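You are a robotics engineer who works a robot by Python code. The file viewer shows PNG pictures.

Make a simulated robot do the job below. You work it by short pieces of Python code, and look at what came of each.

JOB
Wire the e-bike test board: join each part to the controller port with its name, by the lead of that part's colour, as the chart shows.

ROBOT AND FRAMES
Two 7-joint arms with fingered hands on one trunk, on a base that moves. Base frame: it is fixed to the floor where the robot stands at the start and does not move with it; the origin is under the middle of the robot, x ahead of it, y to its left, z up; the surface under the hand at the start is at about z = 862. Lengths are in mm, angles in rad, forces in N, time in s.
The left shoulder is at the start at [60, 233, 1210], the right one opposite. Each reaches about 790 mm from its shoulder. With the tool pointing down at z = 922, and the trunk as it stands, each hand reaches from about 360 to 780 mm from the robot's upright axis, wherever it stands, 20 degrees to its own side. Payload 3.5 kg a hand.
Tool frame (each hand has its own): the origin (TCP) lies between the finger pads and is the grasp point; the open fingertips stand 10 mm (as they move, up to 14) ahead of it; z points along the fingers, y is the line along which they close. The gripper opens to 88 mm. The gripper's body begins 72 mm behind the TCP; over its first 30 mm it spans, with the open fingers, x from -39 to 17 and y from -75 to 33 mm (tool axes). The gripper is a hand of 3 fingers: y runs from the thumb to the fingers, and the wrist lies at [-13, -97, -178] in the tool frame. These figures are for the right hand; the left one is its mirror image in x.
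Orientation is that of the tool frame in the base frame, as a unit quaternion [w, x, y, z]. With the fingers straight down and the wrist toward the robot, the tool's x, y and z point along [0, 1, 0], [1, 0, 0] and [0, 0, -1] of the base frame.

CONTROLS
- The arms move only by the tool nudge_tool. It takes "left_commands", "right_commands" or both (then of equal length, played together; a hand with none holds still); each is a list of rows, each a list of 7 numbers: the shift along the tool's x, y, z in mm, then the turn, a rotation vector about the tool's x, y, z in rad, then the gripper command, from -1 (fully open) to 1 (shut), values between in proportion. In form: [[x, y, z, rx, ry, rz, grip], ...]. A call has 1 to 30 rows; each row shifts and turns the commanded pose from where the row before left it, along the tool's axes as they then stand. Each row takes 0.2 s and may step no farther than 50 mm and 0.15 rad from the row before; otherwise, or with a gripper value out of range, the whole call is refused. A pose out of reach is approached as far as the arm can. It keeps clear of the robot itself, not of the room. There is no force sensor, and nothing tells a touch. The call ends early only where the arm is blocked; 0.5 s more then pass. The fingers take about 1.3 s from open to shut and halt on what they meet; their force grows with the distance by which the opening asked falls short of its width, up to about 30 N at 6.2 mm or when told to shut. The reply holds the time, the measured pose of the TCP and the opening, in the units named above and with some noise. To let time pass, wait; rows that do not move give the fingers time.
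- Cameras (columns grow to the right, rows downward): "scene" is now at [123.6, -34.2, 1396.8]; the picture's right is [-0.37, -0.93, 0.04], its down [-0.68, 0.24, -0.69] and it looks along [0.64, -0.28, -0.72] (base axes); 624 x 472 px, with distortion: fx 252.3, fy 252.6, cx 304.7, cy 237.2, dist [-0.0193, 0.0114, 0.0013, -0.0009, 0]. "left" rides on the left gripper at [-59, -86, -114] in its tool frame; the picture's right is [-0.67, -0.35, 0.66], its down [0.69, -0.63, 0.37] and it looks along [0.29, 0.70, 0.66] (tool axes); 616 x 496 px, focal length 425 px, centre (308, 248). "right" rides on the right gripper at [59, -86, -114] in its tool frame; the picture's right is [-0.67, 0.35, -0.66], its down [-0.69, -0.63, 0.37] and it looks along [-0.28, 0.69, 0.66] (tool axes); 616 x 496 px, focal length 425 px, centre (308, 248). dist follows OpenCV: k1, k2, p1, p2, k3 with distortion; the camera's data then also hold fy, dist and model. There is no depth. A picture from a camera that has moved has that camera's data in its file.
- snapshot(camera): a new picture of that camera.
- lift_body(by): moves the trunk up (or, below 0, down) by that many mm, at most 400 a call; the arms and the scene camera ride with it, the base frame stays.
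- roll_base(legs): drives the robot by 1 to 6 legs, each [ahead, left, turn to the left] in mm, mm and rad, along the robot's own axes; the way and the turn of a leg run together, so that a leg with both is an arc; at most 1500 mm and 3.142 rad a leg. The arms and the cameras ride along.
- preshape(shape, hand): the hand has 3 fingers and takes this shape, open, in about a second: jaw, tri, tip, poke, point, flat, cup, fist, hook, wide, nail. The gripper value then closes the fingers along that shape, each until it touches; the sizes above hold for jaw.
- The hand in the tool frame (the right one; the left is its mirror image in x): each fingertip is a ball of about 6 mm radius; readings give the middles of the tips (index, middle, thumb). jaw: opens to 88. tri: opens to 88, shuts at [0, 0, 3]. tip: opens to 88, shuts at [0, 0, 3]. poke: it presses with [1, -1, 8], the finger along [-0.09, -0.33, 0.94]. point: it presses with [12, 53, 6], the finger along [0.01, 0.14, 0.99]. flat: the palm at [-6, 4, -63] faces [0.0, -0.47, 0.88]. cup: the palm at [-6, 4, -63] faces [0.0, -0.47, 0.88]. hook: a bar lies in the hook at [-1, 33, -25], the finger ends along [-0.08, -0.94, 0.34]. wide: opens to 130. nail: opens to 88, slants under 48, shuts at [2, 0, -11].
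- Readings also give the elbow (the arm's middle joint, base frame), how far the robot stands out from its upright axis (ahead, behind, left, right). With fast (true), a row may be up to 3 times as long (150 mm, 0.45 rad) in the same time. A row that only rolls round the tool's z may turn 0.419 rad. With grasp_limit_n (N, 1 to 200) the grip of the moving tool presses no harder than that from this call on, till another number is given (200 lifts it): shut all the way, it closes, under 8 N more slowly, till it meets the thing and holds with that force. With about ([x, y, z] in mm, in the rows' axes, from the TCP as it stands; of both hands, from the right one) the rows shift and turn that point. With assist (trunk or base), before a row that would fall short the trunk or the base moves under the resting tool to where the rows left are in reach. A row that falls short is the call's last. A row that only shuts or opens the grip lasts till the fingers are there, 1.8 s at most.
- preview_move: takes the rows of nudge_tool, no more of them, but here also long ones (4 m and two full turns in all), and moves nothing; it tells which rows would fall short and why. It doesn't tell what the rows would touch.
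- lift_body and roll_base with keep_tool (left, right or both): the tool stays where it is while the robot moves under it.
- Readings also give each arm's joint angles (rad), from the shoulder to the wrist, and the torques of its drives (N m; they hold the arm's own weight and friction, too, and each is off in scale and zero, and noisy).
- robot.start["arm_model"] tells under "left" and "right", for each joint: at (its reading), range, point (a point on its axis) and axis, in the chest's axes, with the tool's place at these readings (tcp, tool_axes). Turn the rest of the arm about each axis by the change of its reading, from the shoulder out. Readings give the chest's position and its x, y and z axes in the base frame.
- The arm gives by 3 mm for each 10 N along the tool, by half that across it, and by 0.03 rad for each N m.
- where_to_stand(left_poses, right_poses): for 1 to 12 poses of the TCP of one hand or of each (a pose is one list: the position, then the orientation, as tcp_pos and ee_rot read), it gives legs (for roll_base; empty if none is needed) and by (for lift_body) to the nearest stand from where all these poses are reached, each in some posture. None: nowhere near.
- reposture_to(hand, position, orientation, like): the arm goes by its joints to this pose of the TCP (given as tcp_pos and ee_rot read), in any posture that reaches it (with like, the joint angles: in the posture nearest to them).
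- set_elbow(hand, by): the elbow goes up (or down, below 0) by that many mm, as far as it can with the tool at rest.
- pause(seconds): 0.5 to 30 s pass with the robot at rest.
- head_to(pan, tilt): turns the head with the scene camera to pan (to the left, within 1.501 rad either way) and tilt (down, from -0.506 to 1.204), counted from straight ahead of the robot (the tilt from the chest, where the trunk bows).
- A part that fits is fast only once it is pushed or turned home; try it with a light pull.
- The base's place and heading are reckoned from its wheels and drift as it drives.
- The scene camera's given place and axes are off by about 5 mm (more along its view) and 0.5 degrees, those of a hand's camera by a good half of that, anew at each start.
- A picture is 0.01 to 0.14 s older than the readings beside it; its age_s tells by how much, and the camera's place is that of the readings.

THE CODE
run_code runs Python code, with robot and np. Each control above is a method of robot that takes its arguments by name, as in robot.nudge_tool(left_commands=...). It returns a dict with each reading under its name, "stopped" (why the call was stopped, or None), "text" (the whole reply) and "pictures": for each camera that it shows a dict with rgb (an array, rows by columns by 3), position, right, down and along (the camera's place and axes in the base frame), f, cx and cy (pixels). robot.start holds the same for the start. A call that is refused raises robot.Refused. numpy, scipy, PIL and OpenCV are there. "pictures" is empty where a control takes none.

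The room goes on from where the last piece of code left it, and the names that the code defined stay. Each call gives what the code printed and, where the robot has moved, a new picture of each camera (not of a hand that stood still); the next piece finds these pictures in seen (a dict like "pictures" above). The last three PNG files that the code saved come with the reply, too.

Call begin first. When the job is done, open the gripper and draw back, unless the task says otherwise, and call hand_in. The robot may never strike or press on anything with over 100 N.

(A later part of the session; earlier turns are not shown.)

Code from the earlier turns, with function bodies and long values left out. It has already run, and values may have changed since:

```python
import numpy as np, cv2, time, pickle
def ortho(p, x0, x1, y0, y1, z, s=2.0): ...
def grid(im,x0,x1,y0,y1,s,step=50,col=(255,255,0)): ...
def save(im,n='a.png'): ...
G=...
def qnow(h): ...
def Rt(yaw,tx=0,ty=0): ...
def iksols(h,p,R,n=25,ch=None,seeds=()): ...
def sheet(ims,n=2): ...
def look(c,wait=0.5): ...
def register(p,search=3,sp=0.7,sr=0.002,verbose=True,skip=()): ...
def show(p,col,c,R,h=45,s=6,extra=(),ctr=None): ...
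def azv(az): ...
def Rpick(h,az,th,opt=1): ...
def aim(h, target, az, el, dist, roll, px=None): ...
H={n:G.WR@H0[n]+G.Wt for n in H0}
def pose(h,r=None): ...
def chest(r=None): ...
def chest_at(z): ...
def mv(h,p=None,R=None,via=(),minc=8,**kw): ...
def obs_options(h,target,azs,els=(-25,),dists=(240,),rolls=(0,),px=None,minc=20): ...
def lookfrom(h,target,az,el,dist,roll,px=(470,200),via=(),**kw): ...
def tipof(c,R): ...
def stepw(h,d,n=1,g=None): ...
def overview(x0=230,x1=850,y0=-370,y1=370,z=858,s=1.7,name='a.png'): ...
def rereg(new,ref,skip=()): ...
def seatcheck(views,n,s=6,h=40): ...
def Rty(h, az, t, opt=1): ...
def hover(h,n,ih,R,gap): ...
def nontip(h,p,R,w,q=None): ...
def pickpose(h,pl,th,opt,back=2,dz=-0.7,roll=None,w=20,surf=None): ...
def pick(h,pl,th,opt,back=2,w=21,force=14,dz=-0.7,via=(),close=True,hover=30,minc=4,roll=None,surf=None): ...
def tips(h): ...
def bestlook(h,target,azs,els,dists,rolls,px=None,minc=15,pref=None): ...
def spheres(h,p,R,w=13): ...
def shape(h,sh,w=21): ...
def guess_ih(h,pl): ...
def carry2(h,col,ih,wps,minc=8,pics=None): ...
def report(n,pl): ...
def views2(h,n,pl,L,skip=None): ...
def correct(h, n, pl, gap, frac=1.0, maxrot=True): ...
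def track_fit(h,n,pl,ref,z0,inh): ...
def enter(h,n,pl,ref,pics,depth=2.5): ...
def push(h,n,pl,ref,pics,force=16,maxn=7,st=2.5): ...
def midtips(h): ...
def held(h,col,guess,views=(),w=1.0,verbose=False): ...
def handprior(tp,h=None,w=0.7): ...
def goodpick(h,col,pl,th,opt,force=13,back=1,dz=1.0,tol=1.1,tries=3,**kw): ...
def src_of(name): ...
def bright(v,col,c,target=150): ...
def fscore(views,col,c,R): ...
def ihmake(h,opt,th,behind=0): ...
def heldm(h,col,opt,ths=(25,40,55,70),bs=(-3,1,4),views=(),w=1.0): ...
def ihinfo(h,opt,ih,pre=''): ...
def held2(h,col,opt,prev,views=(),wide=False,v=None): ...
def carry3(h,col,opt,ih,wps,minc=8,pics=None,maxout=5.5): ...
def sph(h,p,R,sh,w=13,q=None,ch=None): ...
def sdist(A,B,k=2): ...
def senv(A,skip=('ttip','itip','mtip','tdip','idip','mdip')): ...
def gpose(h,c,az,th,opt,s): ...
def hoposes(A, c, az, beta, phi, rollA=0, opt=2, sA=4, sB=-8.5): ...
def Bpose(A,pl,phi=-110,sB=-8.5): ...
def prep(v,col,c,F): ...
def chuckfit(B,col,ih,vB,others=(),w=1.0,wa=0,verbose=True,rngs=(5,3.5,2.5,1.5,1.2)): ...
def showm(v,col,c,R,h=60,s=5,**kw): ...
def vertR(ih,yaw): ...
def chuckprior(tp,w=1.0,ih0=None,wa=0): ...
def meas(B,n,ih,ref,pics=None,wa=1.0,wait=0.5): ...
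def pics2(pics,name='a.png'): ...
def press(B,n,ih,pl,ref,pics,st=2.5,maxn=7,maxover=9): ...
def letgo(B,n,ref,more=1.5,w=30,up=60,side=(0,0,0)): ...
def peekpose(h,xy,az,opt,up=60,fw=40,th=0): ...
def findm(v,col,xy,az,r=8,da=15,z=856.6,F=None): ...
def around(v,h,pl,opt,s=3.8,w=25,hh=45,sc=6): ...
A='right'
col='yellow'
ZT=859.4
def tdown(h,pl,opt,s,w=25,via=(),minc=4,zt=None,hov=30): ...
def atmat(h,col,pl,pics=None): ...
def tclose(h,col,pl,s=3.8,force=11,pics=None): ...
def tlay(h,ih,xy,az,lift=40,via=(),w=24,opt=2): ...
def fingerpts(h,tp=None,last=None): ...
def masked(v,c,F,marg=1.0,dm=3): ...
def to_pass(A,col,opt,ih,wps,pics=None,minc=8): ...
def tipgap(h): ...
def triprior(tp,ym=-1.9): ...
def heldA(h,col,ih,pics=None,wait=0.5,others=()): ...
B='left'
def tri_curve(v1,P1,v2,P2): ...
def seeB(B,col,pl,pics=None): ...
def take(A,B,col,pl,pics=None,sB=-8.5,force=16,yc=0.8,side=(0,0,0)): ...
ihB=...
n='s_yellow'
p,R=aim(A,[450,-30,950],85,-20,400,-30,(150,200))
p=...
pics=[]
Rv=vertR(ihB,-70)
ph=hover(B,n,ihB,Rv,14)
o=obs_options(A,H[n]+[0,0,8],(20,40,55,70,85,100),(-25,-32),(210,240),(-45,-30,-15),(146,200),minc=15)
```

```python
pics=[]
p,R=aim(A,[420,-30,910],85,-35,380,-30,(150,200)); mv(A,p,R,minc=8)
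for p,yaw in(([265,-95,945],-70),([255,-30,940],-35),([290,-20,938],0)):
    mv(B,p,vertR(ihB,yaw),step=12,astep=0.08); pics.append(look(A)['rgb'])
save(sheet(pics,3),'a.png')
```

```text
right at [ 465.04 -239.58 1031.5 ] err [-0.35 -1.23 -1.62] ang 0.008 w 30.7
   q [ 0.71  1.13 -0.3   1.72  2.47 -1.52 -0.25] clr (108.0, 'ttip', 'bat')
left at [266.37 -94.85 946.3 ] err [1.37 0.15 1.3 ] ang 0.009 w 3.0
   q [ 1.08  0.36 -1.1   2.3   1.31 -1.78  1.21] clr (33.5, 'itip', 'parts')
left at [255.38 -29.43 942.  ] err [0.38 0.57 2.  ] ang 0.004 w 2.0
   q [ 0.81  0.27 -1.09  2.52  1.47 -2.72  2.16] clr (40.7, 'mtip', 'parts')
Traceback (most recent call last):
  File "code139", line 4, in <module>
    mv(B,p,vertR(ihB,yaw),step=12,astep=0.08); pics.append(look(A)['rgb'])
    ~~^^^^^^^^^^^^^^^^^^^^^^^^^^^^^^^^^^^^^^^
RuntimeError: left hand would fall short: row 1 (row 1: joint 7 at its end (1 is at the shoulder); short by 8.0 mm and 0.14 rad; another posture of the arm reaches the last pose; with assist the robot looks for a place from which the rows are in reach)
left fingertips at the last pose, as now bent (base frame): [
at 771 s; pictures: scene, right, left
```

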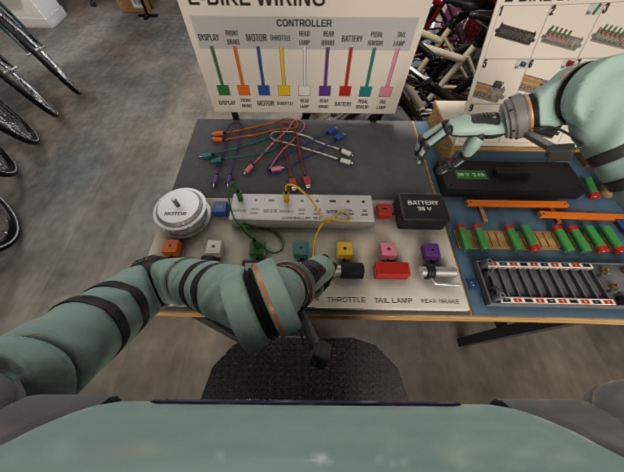

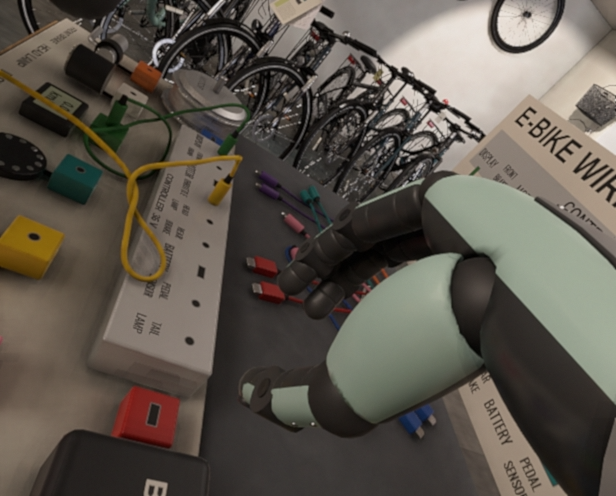

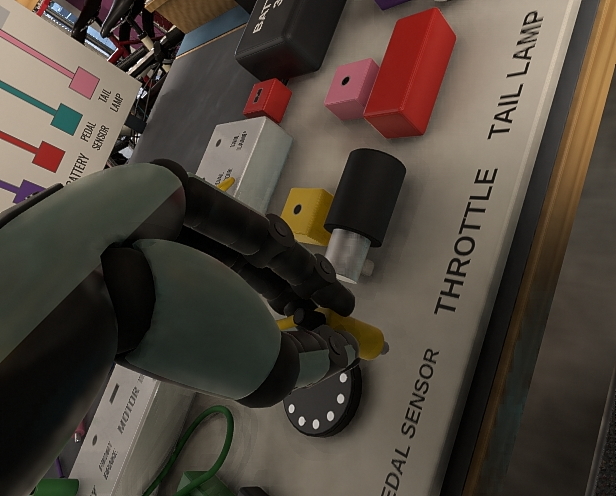

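```python
pics=[]
for p,yaw in(([310,-40,938],-35),([345,-70,936],-20),(None,-5)):
    R=vertR(ihB,yaw); p=hover(B,n,ihB,R,16) if p is None else p
    try: mv(B,p,R,step=10,astep=0.08)
    except RuntimeError as e: print(e); break
    pics.append(look(A)['rgb'])
save(sheet(pics,3),'a.png')
```

```text
left at [310.91 -39.9  935.7 ] err [ 0.91  0.1  -2.3 ] ang 0.003 w 2.4
   q [ 0.85  0.32 -0.99  2.36  1.27 -2.36  1.79] clr (9.9, 'arm3', 'parts')
left at [343.29 -70.76 935.4 ] err [-1.71 -0.76 -0.6 ] ang 0.012 w 2.4
   q [ 0.96  0.2  -1.03  2.16  1.33 -2.54  2.16] clr (28.2, 'arm3', 'parts')
left at [361.3  -95.84 933.7 ] err [-0.78 -0.74 -0.14] ang 0.012 w 2.9
   q [ 1.14  0.15 -1.12  1.99  1.5  -2.64  2.58] clr (33.3, 'ttip', 'parts')
at 777 s; pictures: scene, left, a.png
```

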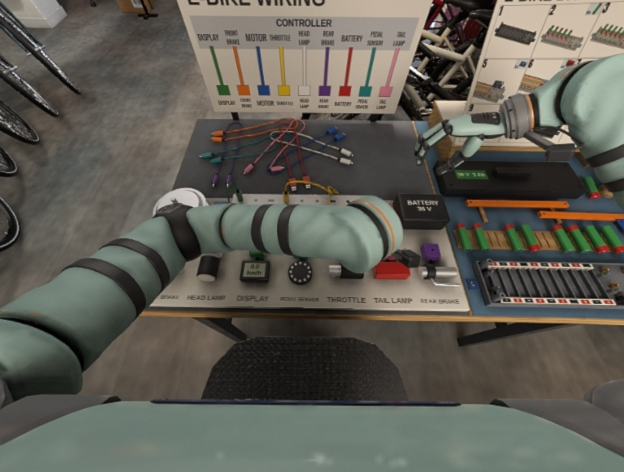

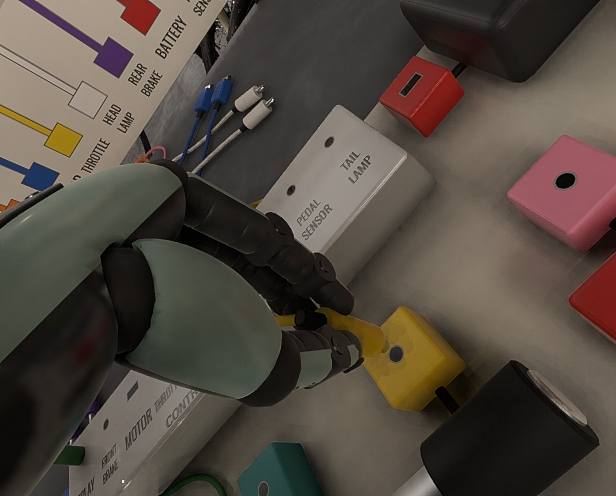

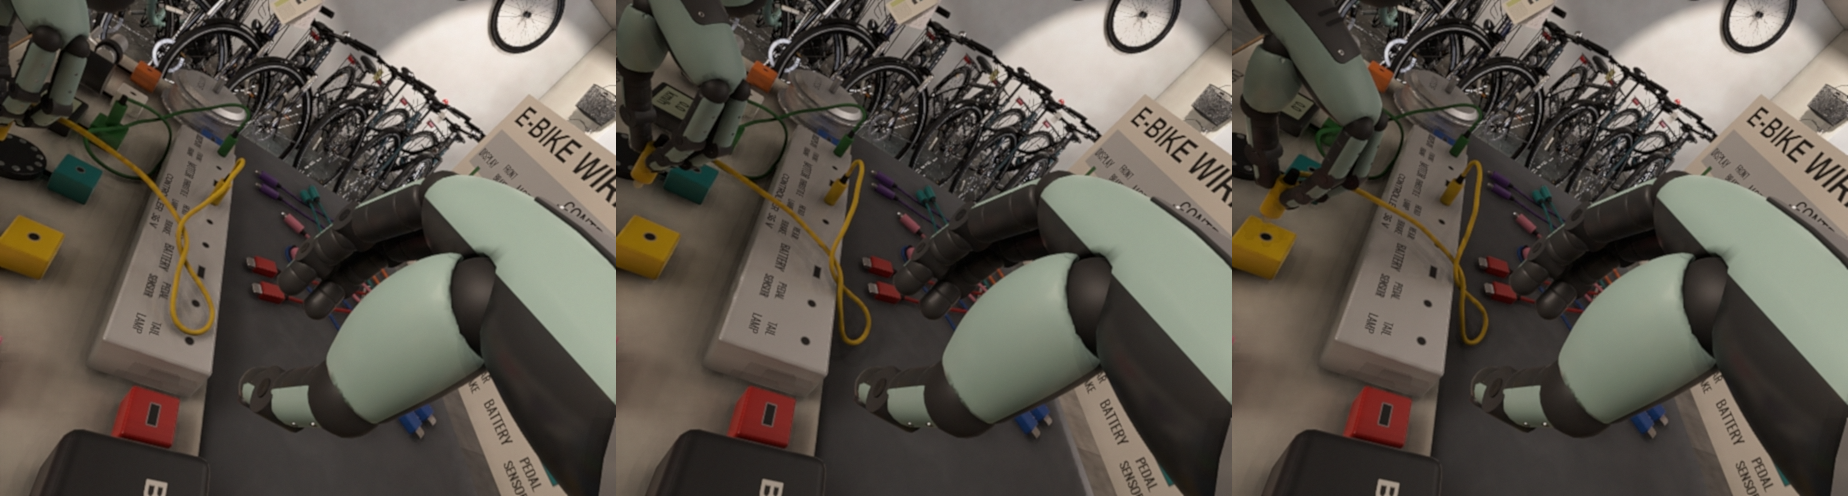

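```python
R=vertR(ihB,-55); mv(B,hover(B,n,ihB,R,16),R,step=10,astep=0.08)
ref=lookfrom(A,H[n]+[0,0,8],82,-32,240,-25,px=(146,200))
pics=[]
ihB,pl,e=meas(B,n,ihB,ref,pics,wa=0.15)
save(sheet([showm(x,col,*pl,h=60,s=6,extra=[H[n]]) for x in G.V]),'a.png'); print(ihB[1][:,2],[len(x['ob']) for x in G.V])
```

```text
left at [363.55 -94.53 936.6 ] err [1.13 0.08 2.76] ang 0.004 w 2.8
   q [ 1.12  0.4  -1.05  2.06  1.24 -1.7   1.22] clr (33.1, 'ttip', 'parts')
   q [ 0.4   1.01 -0.31  1.93  2.17 -1.23 -0.29]
right reg 5 rms 0.24 d [ 1.   -0.58 -0.18] [0.09 1.81 0.69]
tip-hole [-1.6 -0.  17.5] gap 25.9 lean [-3.5  0.9]  ih [-1.3  0.2 12.6] z 936.7 w 2.2
[-0.06 -0.05  1.  ] [3, 5]
at 782 s; pictures: scene, right, left, a.png
```

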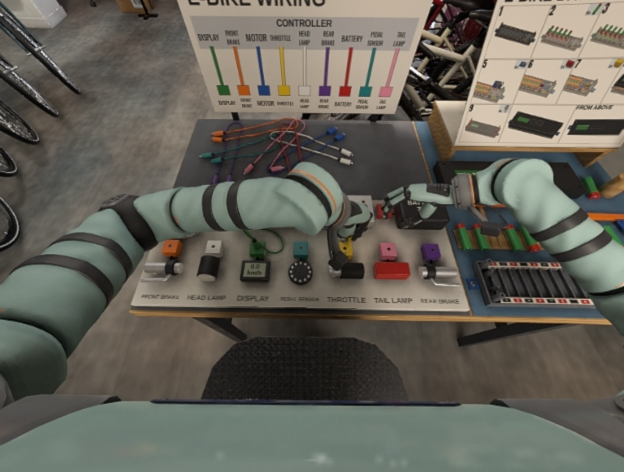

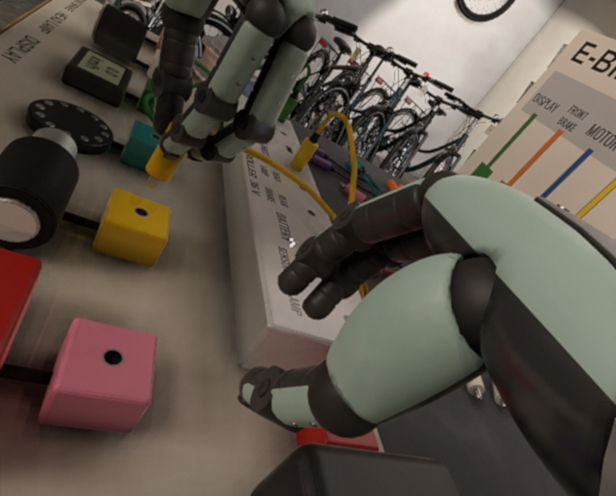

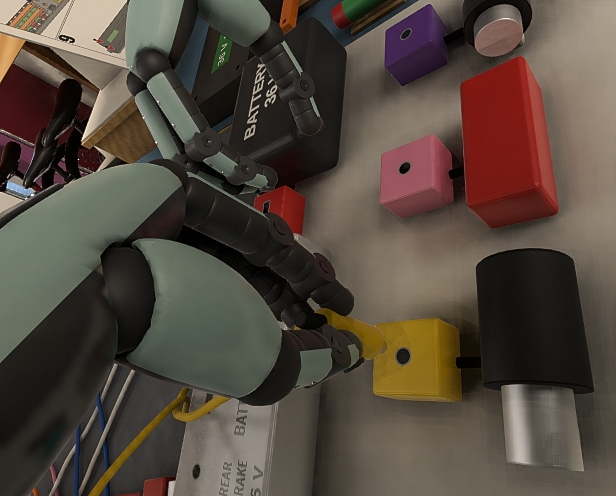

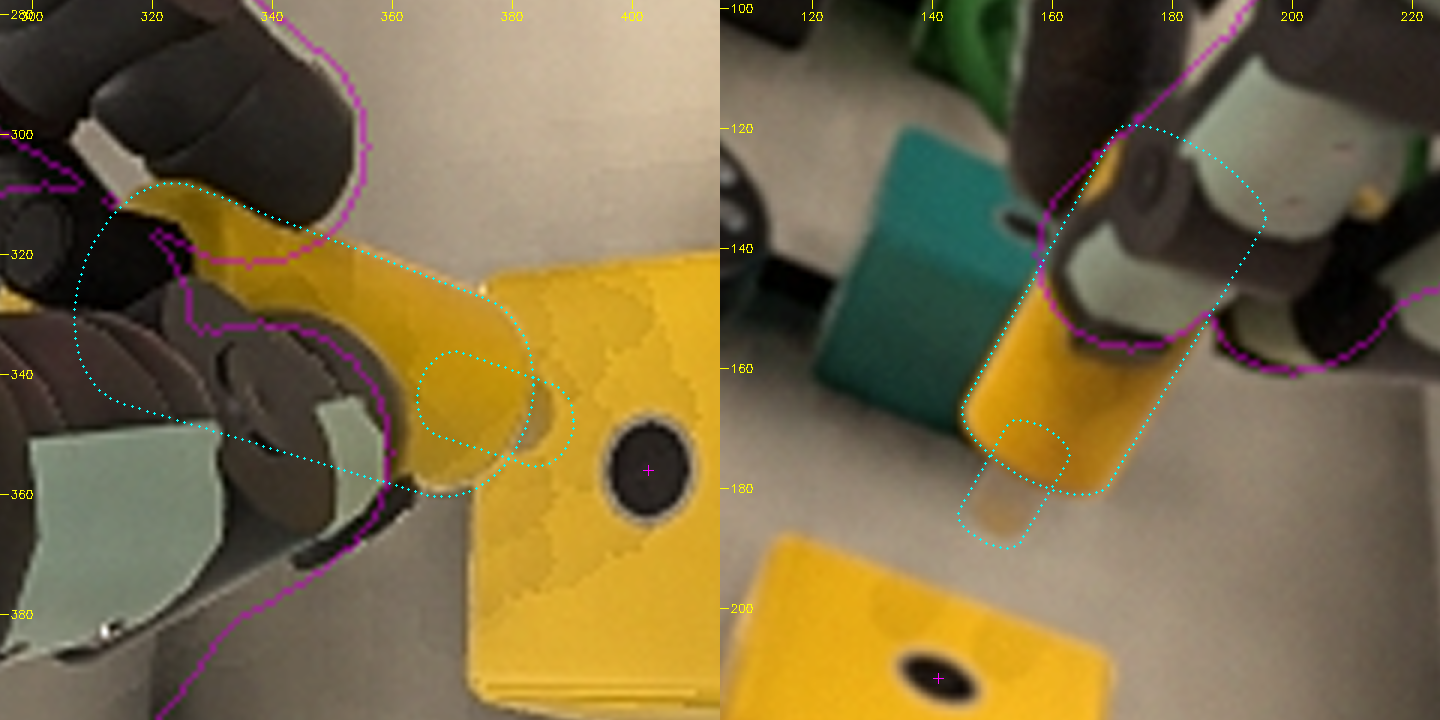

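```python
pics=[]
stepw(B,[1,0,10],2)
ihB,pl,e=meas(B,n,ihB,ref,pics,wa=0.1)
ihB,pl,e=meas(B,n,ihB,ref,pics,wa=0.1); print(ihB[1][:,2])
correct(B,n,pl,8,frac=0.7)
ihB,pl,e=meas(B,n,ihB,ref,pics,wa=4)
stepw(B,[-e[0],-e[1],2.2-e[2]],2)
ihB,pl,e=meas(B,n,ihB,ref,pics,wa=4)
pics2(pics)
```

```text
tip-hole [-0.9  0.6 27.5] gap 35.9 lean [-5.   1.3]  ih [-1.8  0.3 12.2] z 946.0 w 2.5
tip-hole [-0.9  0.6 27.5] gap 35.9 lean [-4.9  1.1]  ih [-1.8  0.2 12.1] z 946.0 w 2.5
[-0.08 -0.06  1.  ]
tip-hole [-0.3 -0.   7.3] gap 15.8 lean [-1.4  0.4]  ih [-1.8  0.1 12.3] z 925.9 w 2.5
tip-hole [-0.1  0.1  2.6] gap 11.1 lean [-1.5  0.5]  ih [-1.8  0.1 12.3] z 920.4 w 2.5
at 786 s; pictures: scene, left, a.png
```

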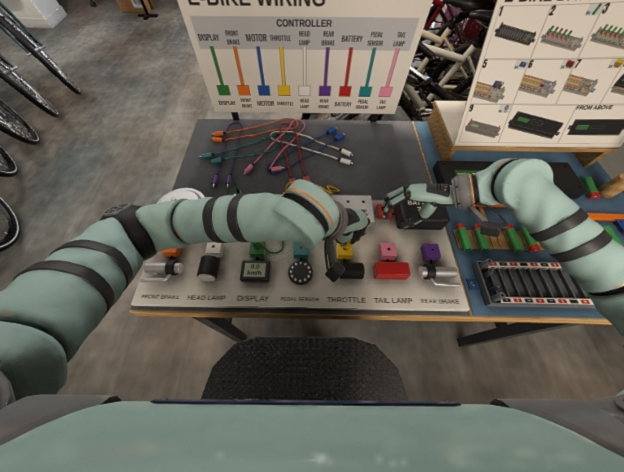

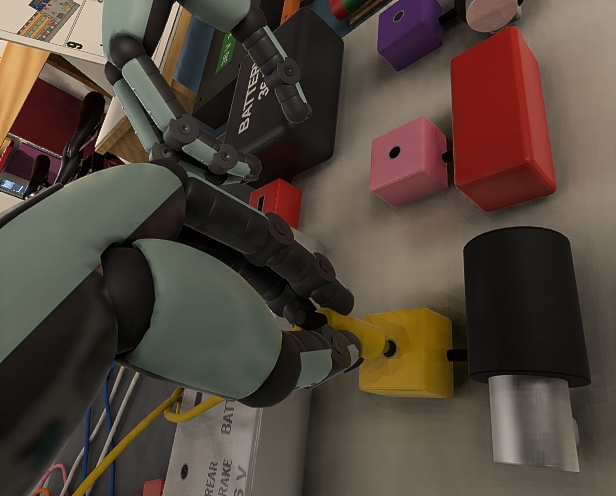

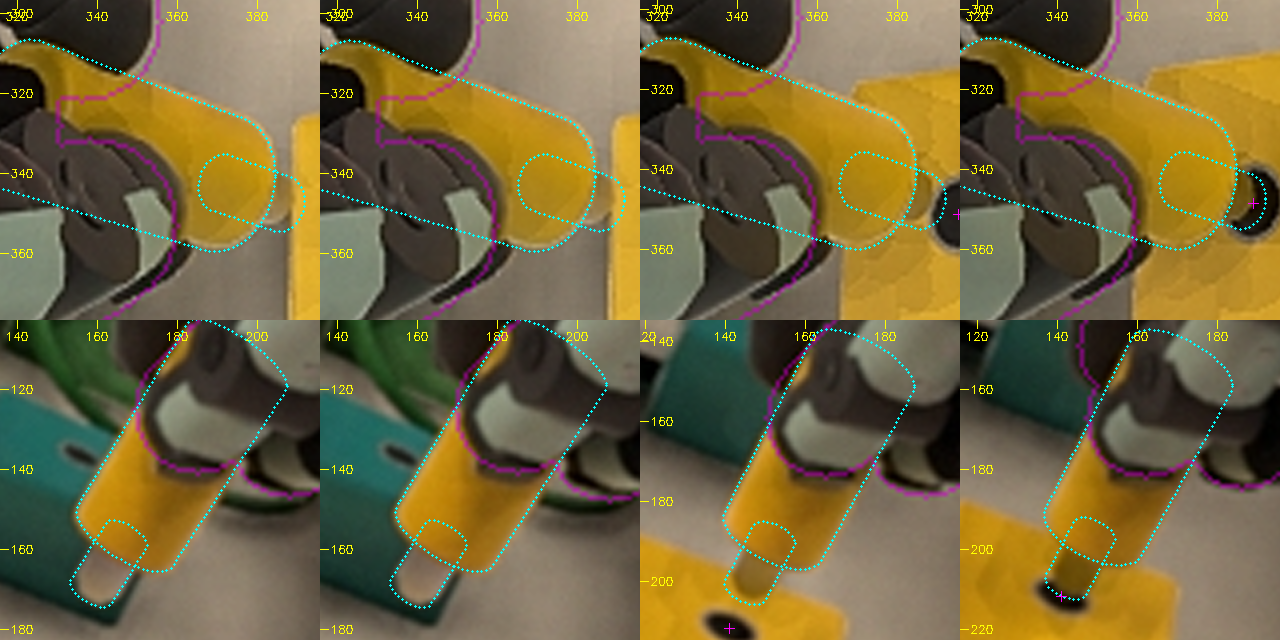

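```python
code='''
def press(B,n,ih,pl,ref,pics,st=2.5,maxn=9,maxover=9,wa=0.5):
    z0=pose(B)[0][2]; zc=z0; g0=pl[0][2]-14-H[n][2]; cmd=0
    for k in range(maxn):
        e=tipof(*pl)-H[n]; gap=pl[0][2]-14-H[n][2]; top=(pl[0]-H[n])[:2]
        d=np.r_[np.clip(-(e[:2] if e[2]>-1.5 else top)*0.6,-1.0,1.0),-st]; stepw(B,d,2); cmd+=st
        ih,pl,e=meas(B,n,ih,ref,pics,wa=wa); gap=pl[0][2]-14-H[n][2]; G.over=cmd-(z0-pose(B)[0][2]); lost=cmd-(g0-gap)
        print('      over %.1f lost %.1f'%(G.over,lost))
        if gap<0.4 or tipgap(B)[0]<13.5 or lost>maxover or pl[1][2,2]>-0.985: break
        if e[2]>-0.8 and lost>3: print('on the rim'); break
    G.gap=gap
    return ih,pl
'''
open('lib58.py','w').write(code); exec(code)
pics=[]
ihB,pl=press(B,n,ihB,pl,ref,pics,wa=3)
pics2(pics[-10:])
```

```text
tip-hole [-0.1  0.6  0.5] gap 9.0 lean [-1.7  0.4]  ih [-1.9  0.3 12.2] z 917.8 w 2.8
      over -0.1 lost 0.5
tip-hole [ 1.2  2.4 -2.5] gap 6.0 lean [-1.7  0.5]  ih [-2.   0.4 12.2] z 916.1 w 2.7
      over 0.7 lost -0.0
tip-hole [-0.2 -1.4 -2.7] gap 5.8 lean [-1.8  0.5]  ih [-1.9  0.1 12.2] z 915.2 w 1.8
      over 2.3 lost 2.2
tip-hole [-0.5 -0.8 -3.5] gap 5.0 lean [-1.5  0.1]  ih [-1.7  0.5 11.9] z 916.3 w 1.9
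      over 5.9 lost 3.9
tip-hole [-1.8 -0.6 -5.3] gap 3.2 lean [-1.7  0.2]  ih [-1.6  0.5 11.9] z 912.3 w 3.2
      over 4.4 lost 4.6
at 793 s; pictures: scene, left, a.png
```

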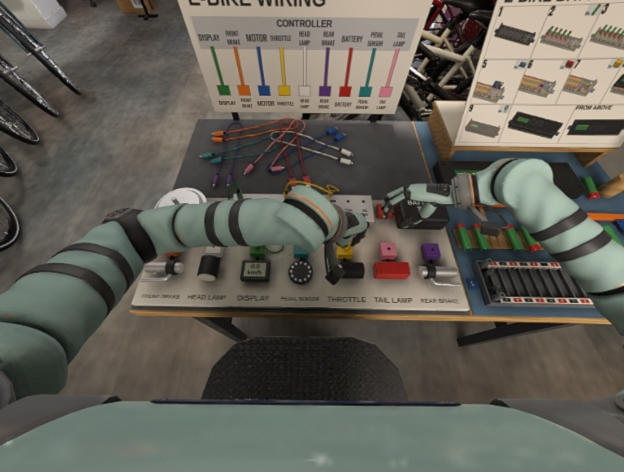

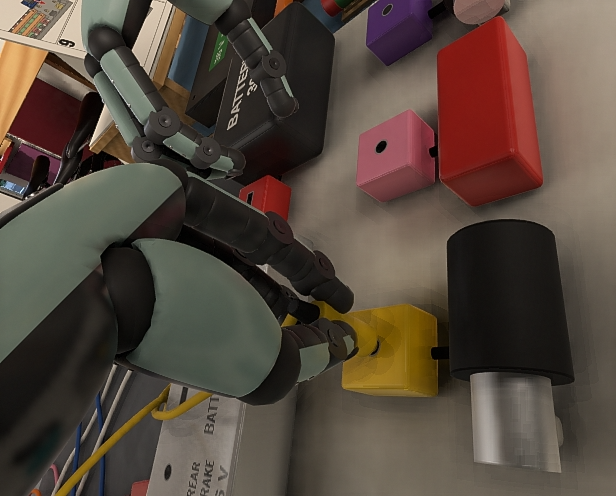

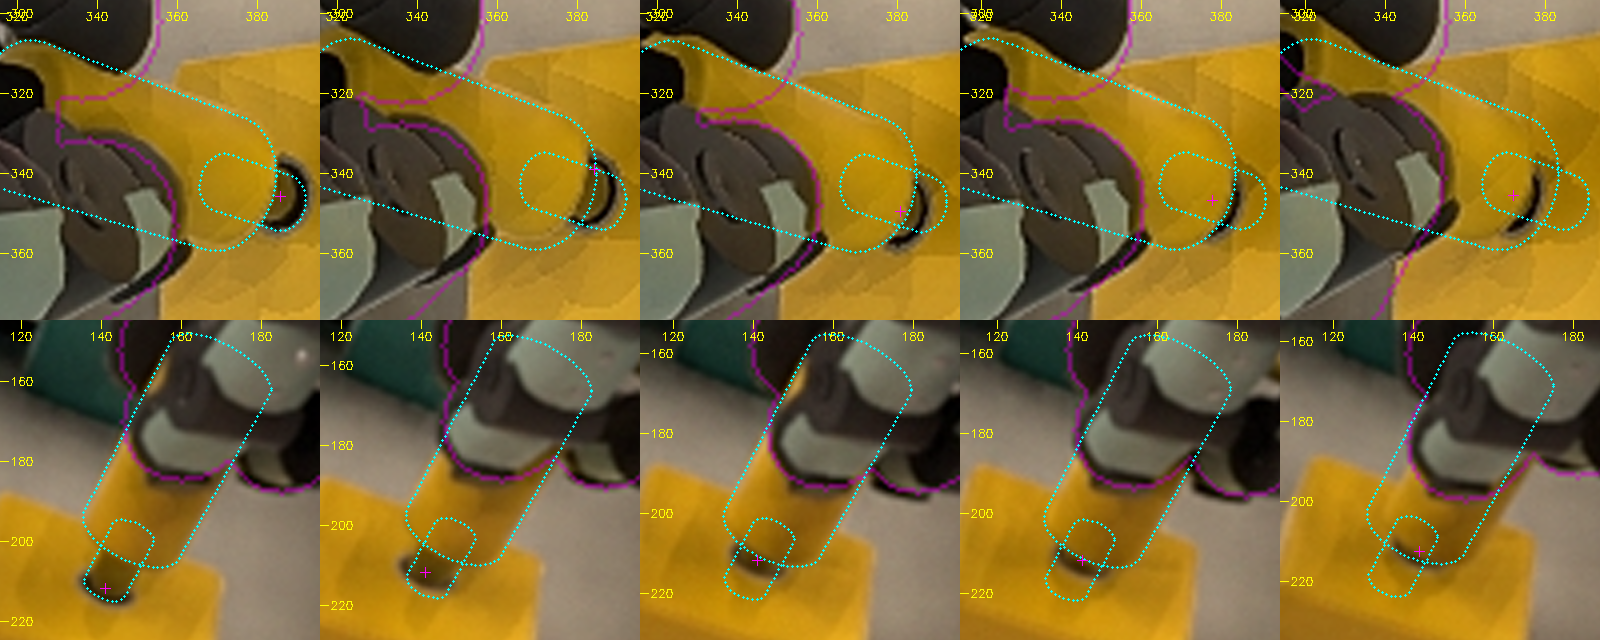

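```python
print(tips(B),pose(B)[0],H[n])
L=rereg(look(A),ref,[n]); vB=look(B,0); r=register(vB,skip=[n]); print([o[0] for o in r['ob']])
c0=H[n]+[0,0,14+3.5]; R0=np.array([[0,1,0],[1,0,0],[0,0,-1.]]).T
save(sheet([show(x,col,c0,R0,h=50,s=7,extra=[H[n]]) for x in(r,L)]),'a.png')
```

```text
w 3.2 i [-7.5  8.2  4.4] m [9.9 5.9 3.7] t [-1.2 -5.4  1.2] [361.98 -94.13 912.3 ] [362.77 -95.22 884.24]
left reg 3 rms 0.15 d [-1.41 -1.18  0.7 ] [-0.94  1.8  -0.78]
['c_purple', 's_pink', 's_red']
at 793 s; pictures: scene, a.png
```

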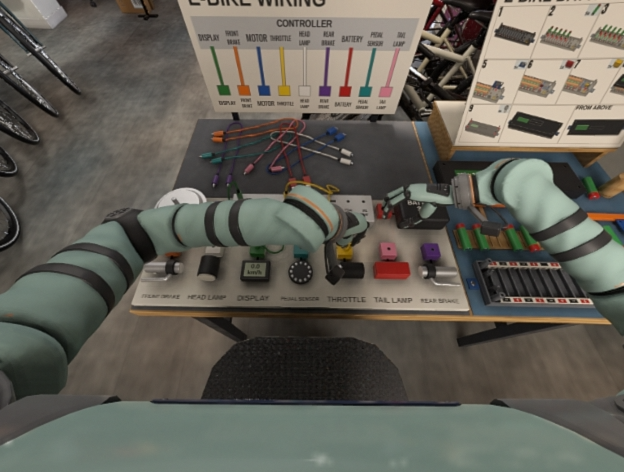

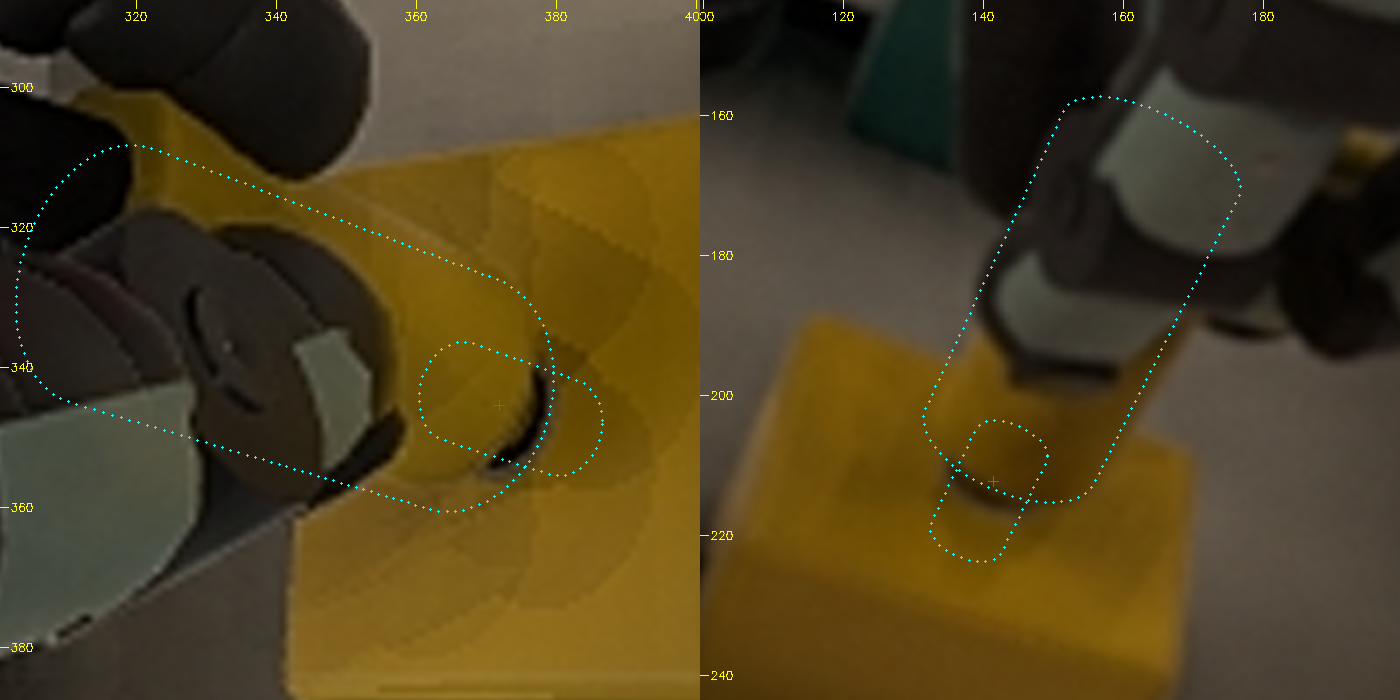

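```python
pics=[]
def two(g=3.5):
    L=rereg(look(A),ref,[n]); r=register(look(B,0),skip=[n],verbose=False); c0=H[n]+[0,0,14+g]
    pics.extend([np.clip(show(x,col,c0,R0,h=40,s=4,extra=[H[n]])*1.4,0,255).astype(np.uint8) for x in(r,L)]); print(tips(B),pose(B)[0]); return r,L
stepw(B,[-2,2,0.5],2); two()
stepw(B,[0,0,-3],2); two(2)
pics2(pics)
```

```text
w 3.3 i [-7.8  8.3  3.6] m [9.9 5.9 3.7] t [-1.5 -5.4  0.6] [360.77 -92.58 913.5 ]
w 3.6 i [-7.8  8.3  3.6] m [9.9 4.8 1.6] t [-1.5 -5.4  0.6] [360.02 -92.98 912.3 ]
at 795 s; pictures: scene, a.png
```

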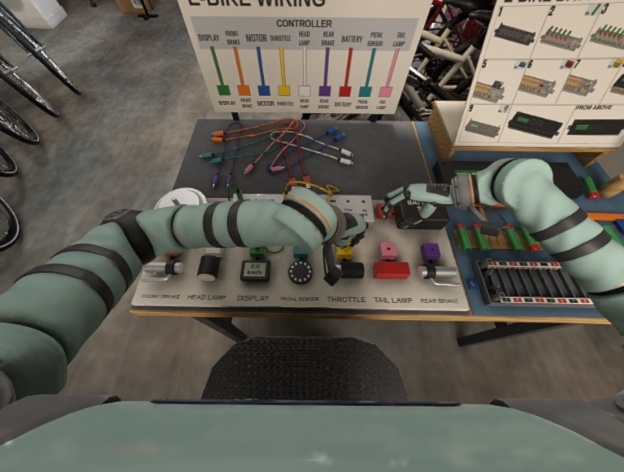

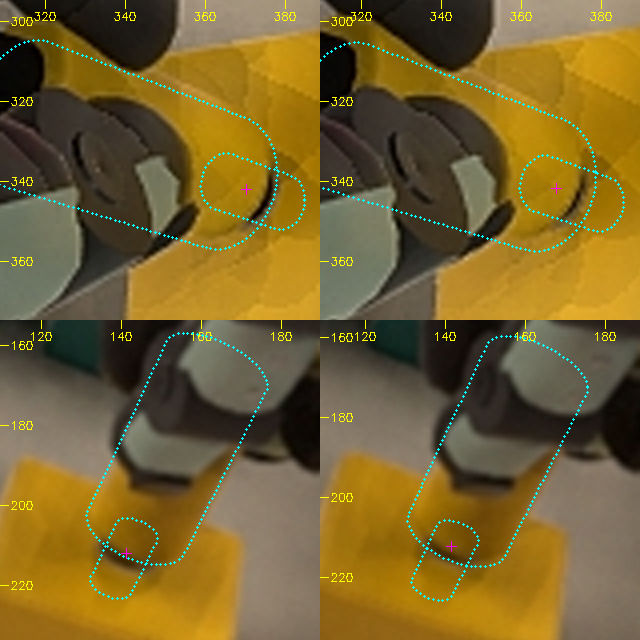

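```python
pics=[]
stepw(B,[-0.3,0.8,-2.5],2); two(1)
stepw(B,[0,0,-2],2); two(0)
pics2(pics)
```

```text
w 3.6 i [-7.8  8.3  3.6] m [9.9 4.8 1.6] t [-1.5 -5.4  0.6] [361.26 -92.41 908.2 ]
w 3.8 i [-7.8  8.3  3.6] m [9.8 4.  2.6] t [-1.5 -5.4  0.6] [360.24 -92.34 907.6 ]
at 798 s; pictures: scene, left, a.png
```

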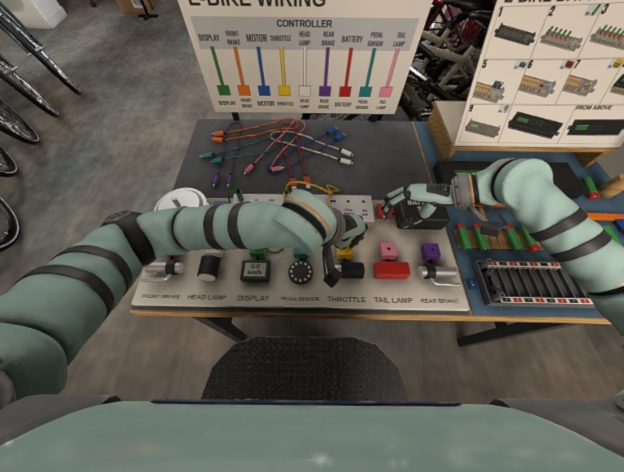

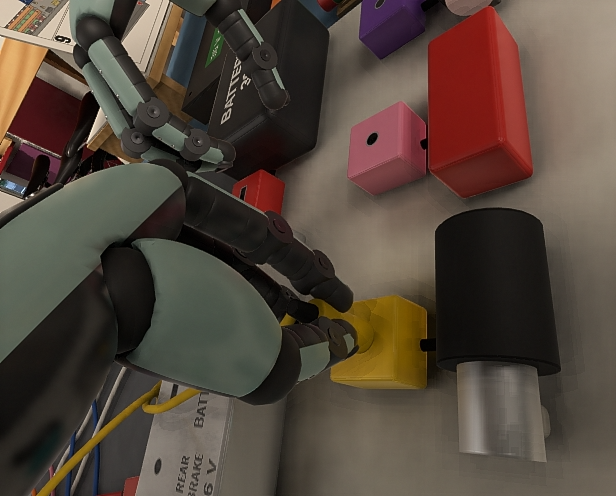

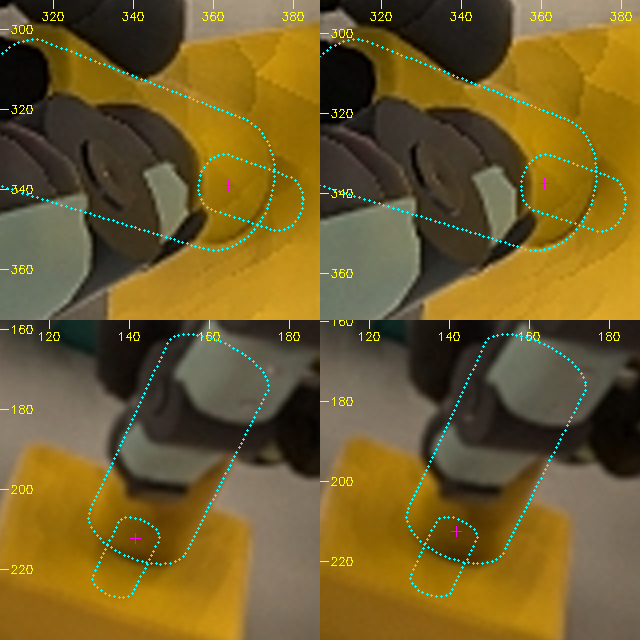

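```python
G.over=5
ims=letgo(B,n,ref,more=0.3,side=(-20,0,0),up=70)
L=rereg(look(A),ref,[n]); ims+=seatcheck([bright(L,col,H[n]+[0,0,14])],n,s=4); save(sheet(ims,3),'b.png')
mv(B,[430,200,1080],Rt(-70,0,0)); p,R=aim(A,[470,-60,910],85,-40,330,-30,(150,200)); mv(A,p,R,minc=8); sc=overview()
```

```text
yellow c [362.58 -95.29 897.71] axis [0.004, 0.002, -1.0] az 22.5 n [(24, 127), (32, 104)] mad 0.83 
s_yellow seat gap -0.53
yellow c [362.51 -95.18 897.48] axis [0.005, -0.001, -1.0] az -6.3 n [(52, 104)] mad 0.58 
s_yellow seat gap -0.76
left at [ 432.51  198.3  1077.  ] err [ 2.51 -1.7  -3.  ] ang 0.006 w 29.5
   q [ 0.92  1.19 -0.35  1.99  2.28 -1.7   0.21] clr (53.9, 'itip', 'rel_s_yellow')
right at [ 522.97 -218.28 1016.5 ] err [ 3.23  0.45 -1.76] ang 0.003 w 30.7
   q [ 0.94  1.   -0.47  1.49  2.39 -1.6  -0.24] clr (28.7, 'ttip', 'bat')
at 810 s; pictures: scene, right, left, b.png, a.png
```

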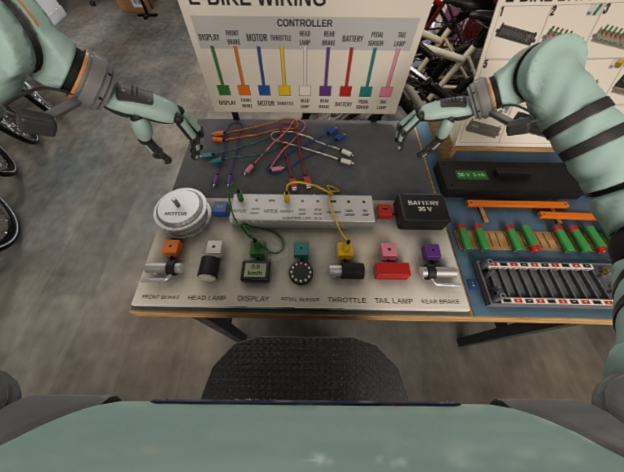

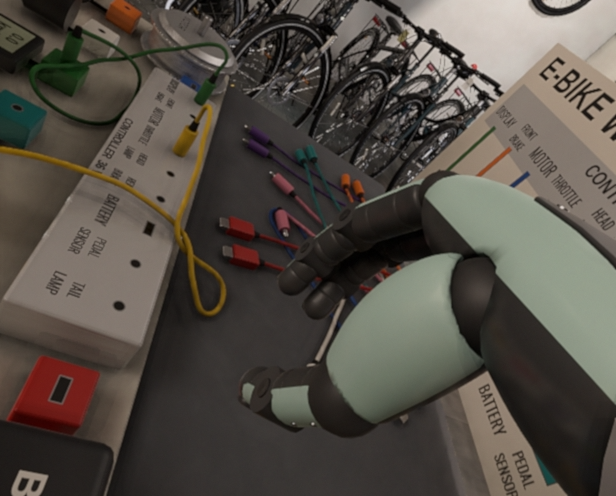

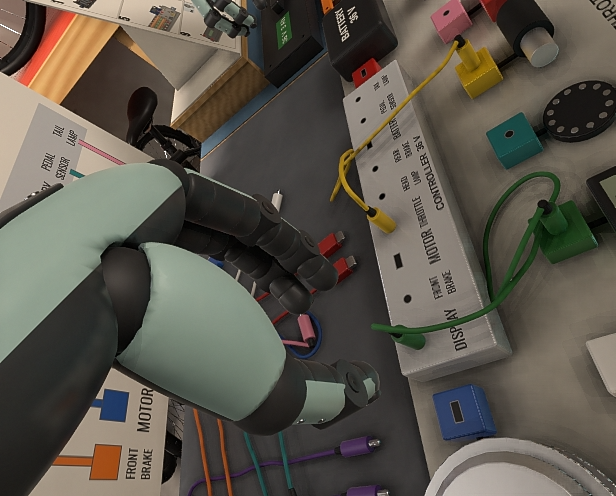

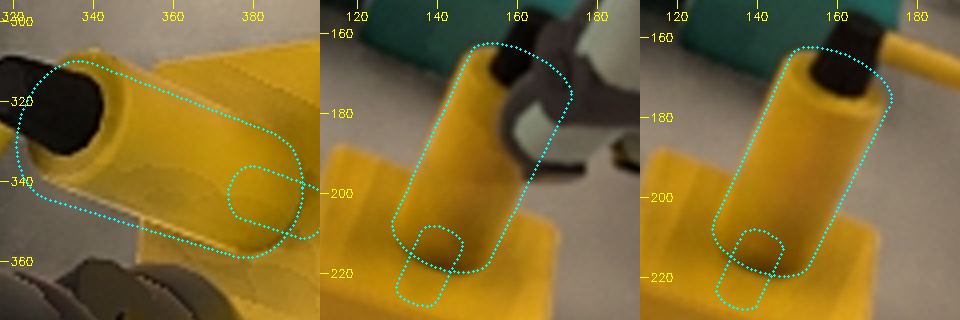

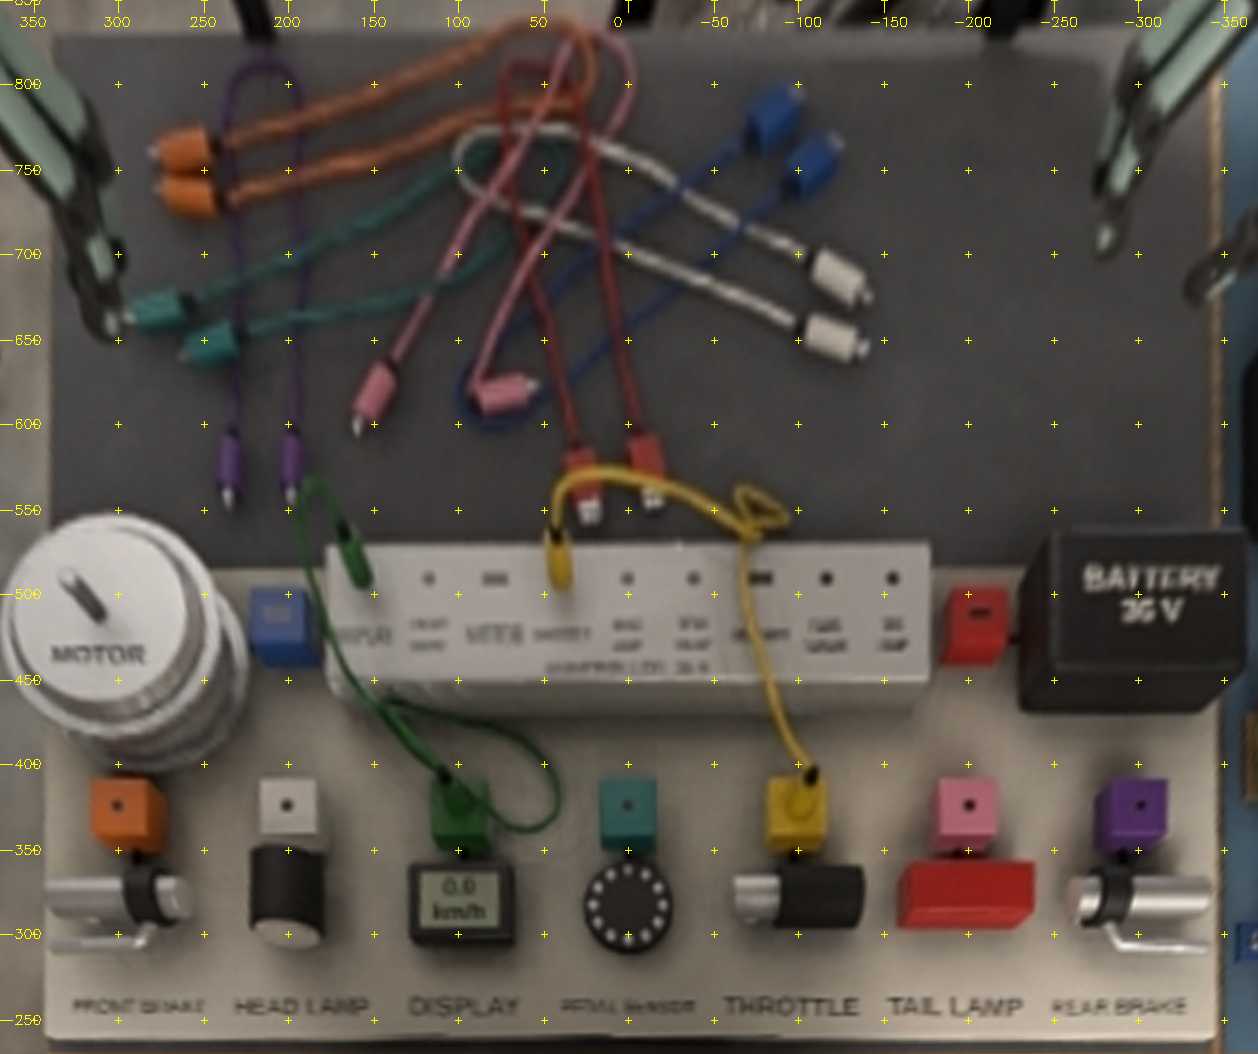

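```python
o=obs_options('right',[745,45,852],(20,40,60,80),(-45,-55,-62),(250,290),(-40,-20,0),(170,170),minc=15); o.sort(key=lambda t:t[0]+0.01*t[2]+0.002*t[3])
for c in o[:5]: print('%.2f'%c[0],c[1:5],c[5].round(),c[7])
c=o[0]; mv('right',c[5],c[6]); v=register(look('right'))
save(np.clip(grid(ortho(v,590,840,-110,200,853,4.5),590,840,-110,200,4.5)*1.35,0,255).astype(np.uint8),'a.png')
```

```text
0.00 (20, -55, 290, -20) [655. -48. 952.] (89.8, 'mtip', 'table')
0.00 (20, -55, 290, 0) [636. -37. 942.] (78.0, 'mtip', 'table')
0.00 (20, -45, 250, -20) [666. -44. 902.] (41.2, 'mtip', 'table')
0.00 (20, -45, 250, 0) [649. -32. 890.] (26.6, 'mtip', 'table')
0.00 (20, -45, 290, -40) [658. -57. 945.] (86.2, 'ttip', 'table')
right at [654.12 -49.92 952.8 ] err [-0.42 -1.7   0.91] ang 0.006 w 30.7
   q [ 1.4   0.47 -0.99  1.04  1.41 -1.41  1.33] clr (88.5, 'mtip', 'table')
right reg 0 rms -1.00 d [0. 0. 0.] [0. 0. 0.]
at 813 s; pictures: scene, right, a.png
```

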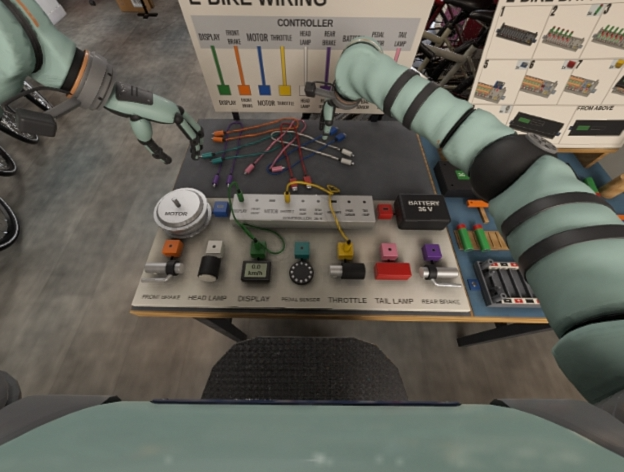

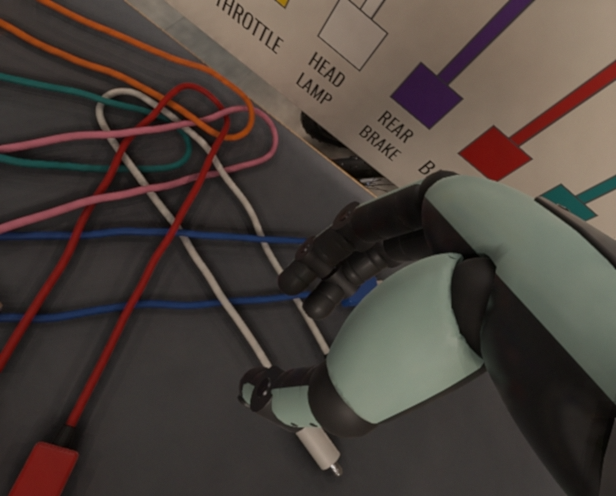

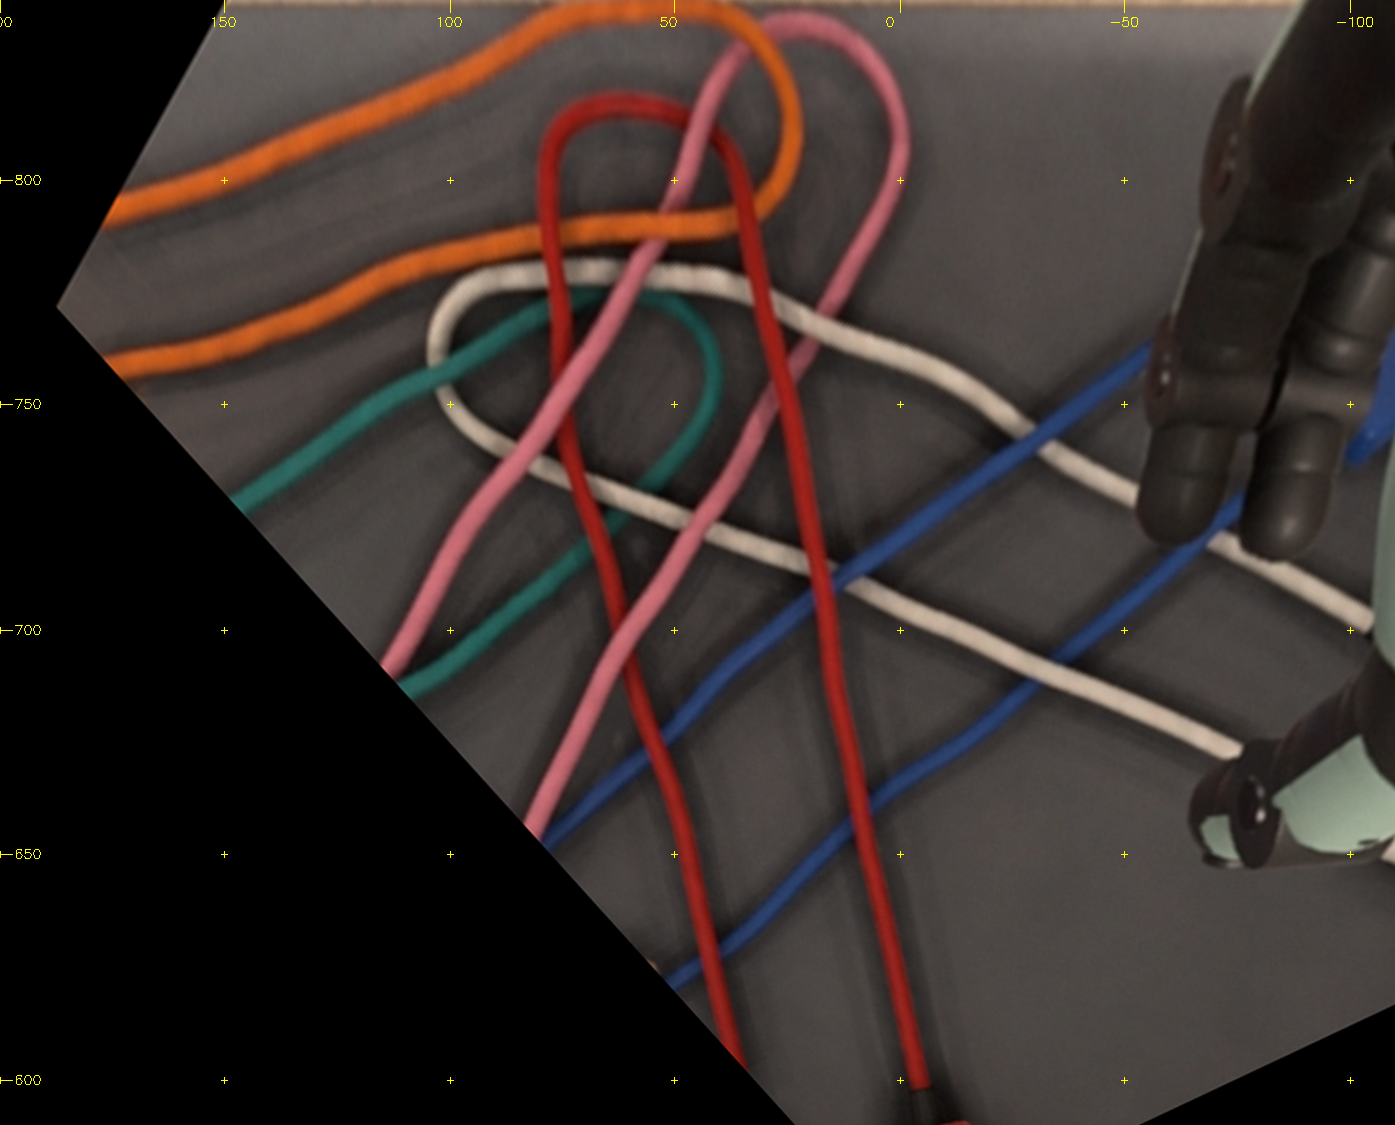

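```python
v_heap=v
for nm,h,xy,az in(('blue near','right',(750,-107),-50),('blue far','right',(780,-85),-50),('orange near','left',(724,255),100),('orange far','left',(760,262),100),('white','right',(687,-122),-120)):
    for z in(1170,1140,1110):
        ch=chest_at(z); R=Rpick(h,az,0,2); p=np.r_[np.array(xy)+azv(az)[:2]*4,ZT]; s=iksols(h,p,R,n=6,ch=ch,seeds=[qnow(h)])
        print(nm,z,'%.2f'%s[0][0] if s else None,s[0][1] if s else '')
print(chest()[0],G.last['trunk travel left (down, up)'])
```

```text
blue near 1170 None 
blue near 1140 None 
blue near 1110 None 
blue far 1170 None 
blue far 1140 None 
blue far 1110 None 
orange near 1170 2.80 [ 1.28  0.26  0.26  0.35  0.21 -1.02  0.45]
orange near 1140 0.76 [ 1.25  0.54 -0.63  0.71  0.97 -1.19  0.83]
orange near 1110 0.41 [ 1.26  0.63 -0.64  0.9   1.05 -1.33  0.94]
orange far 1170 None 
orange far 1140 None 
orange far 1110 2.98 [ 1.64  0.21  1.84  0.33 -1.22 -0.92  0.16]
white 1170 0.99 [ 1.28  0.21 -0.73  0.64  0.72 -1.47  1.61]
white 1140 0.31 [ 1.43  0.4  -1.15  0.86  1.14 -1.54  1.83]
white 1110 0.00 [ 1.48  0.49 -1.13  1.02  1.21 -1.68  1.91]
[   5.07  -10.27 1174.2 ] [-250.0, 204.0]
at 813 s; pictures: none, as the robot has not moved
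```

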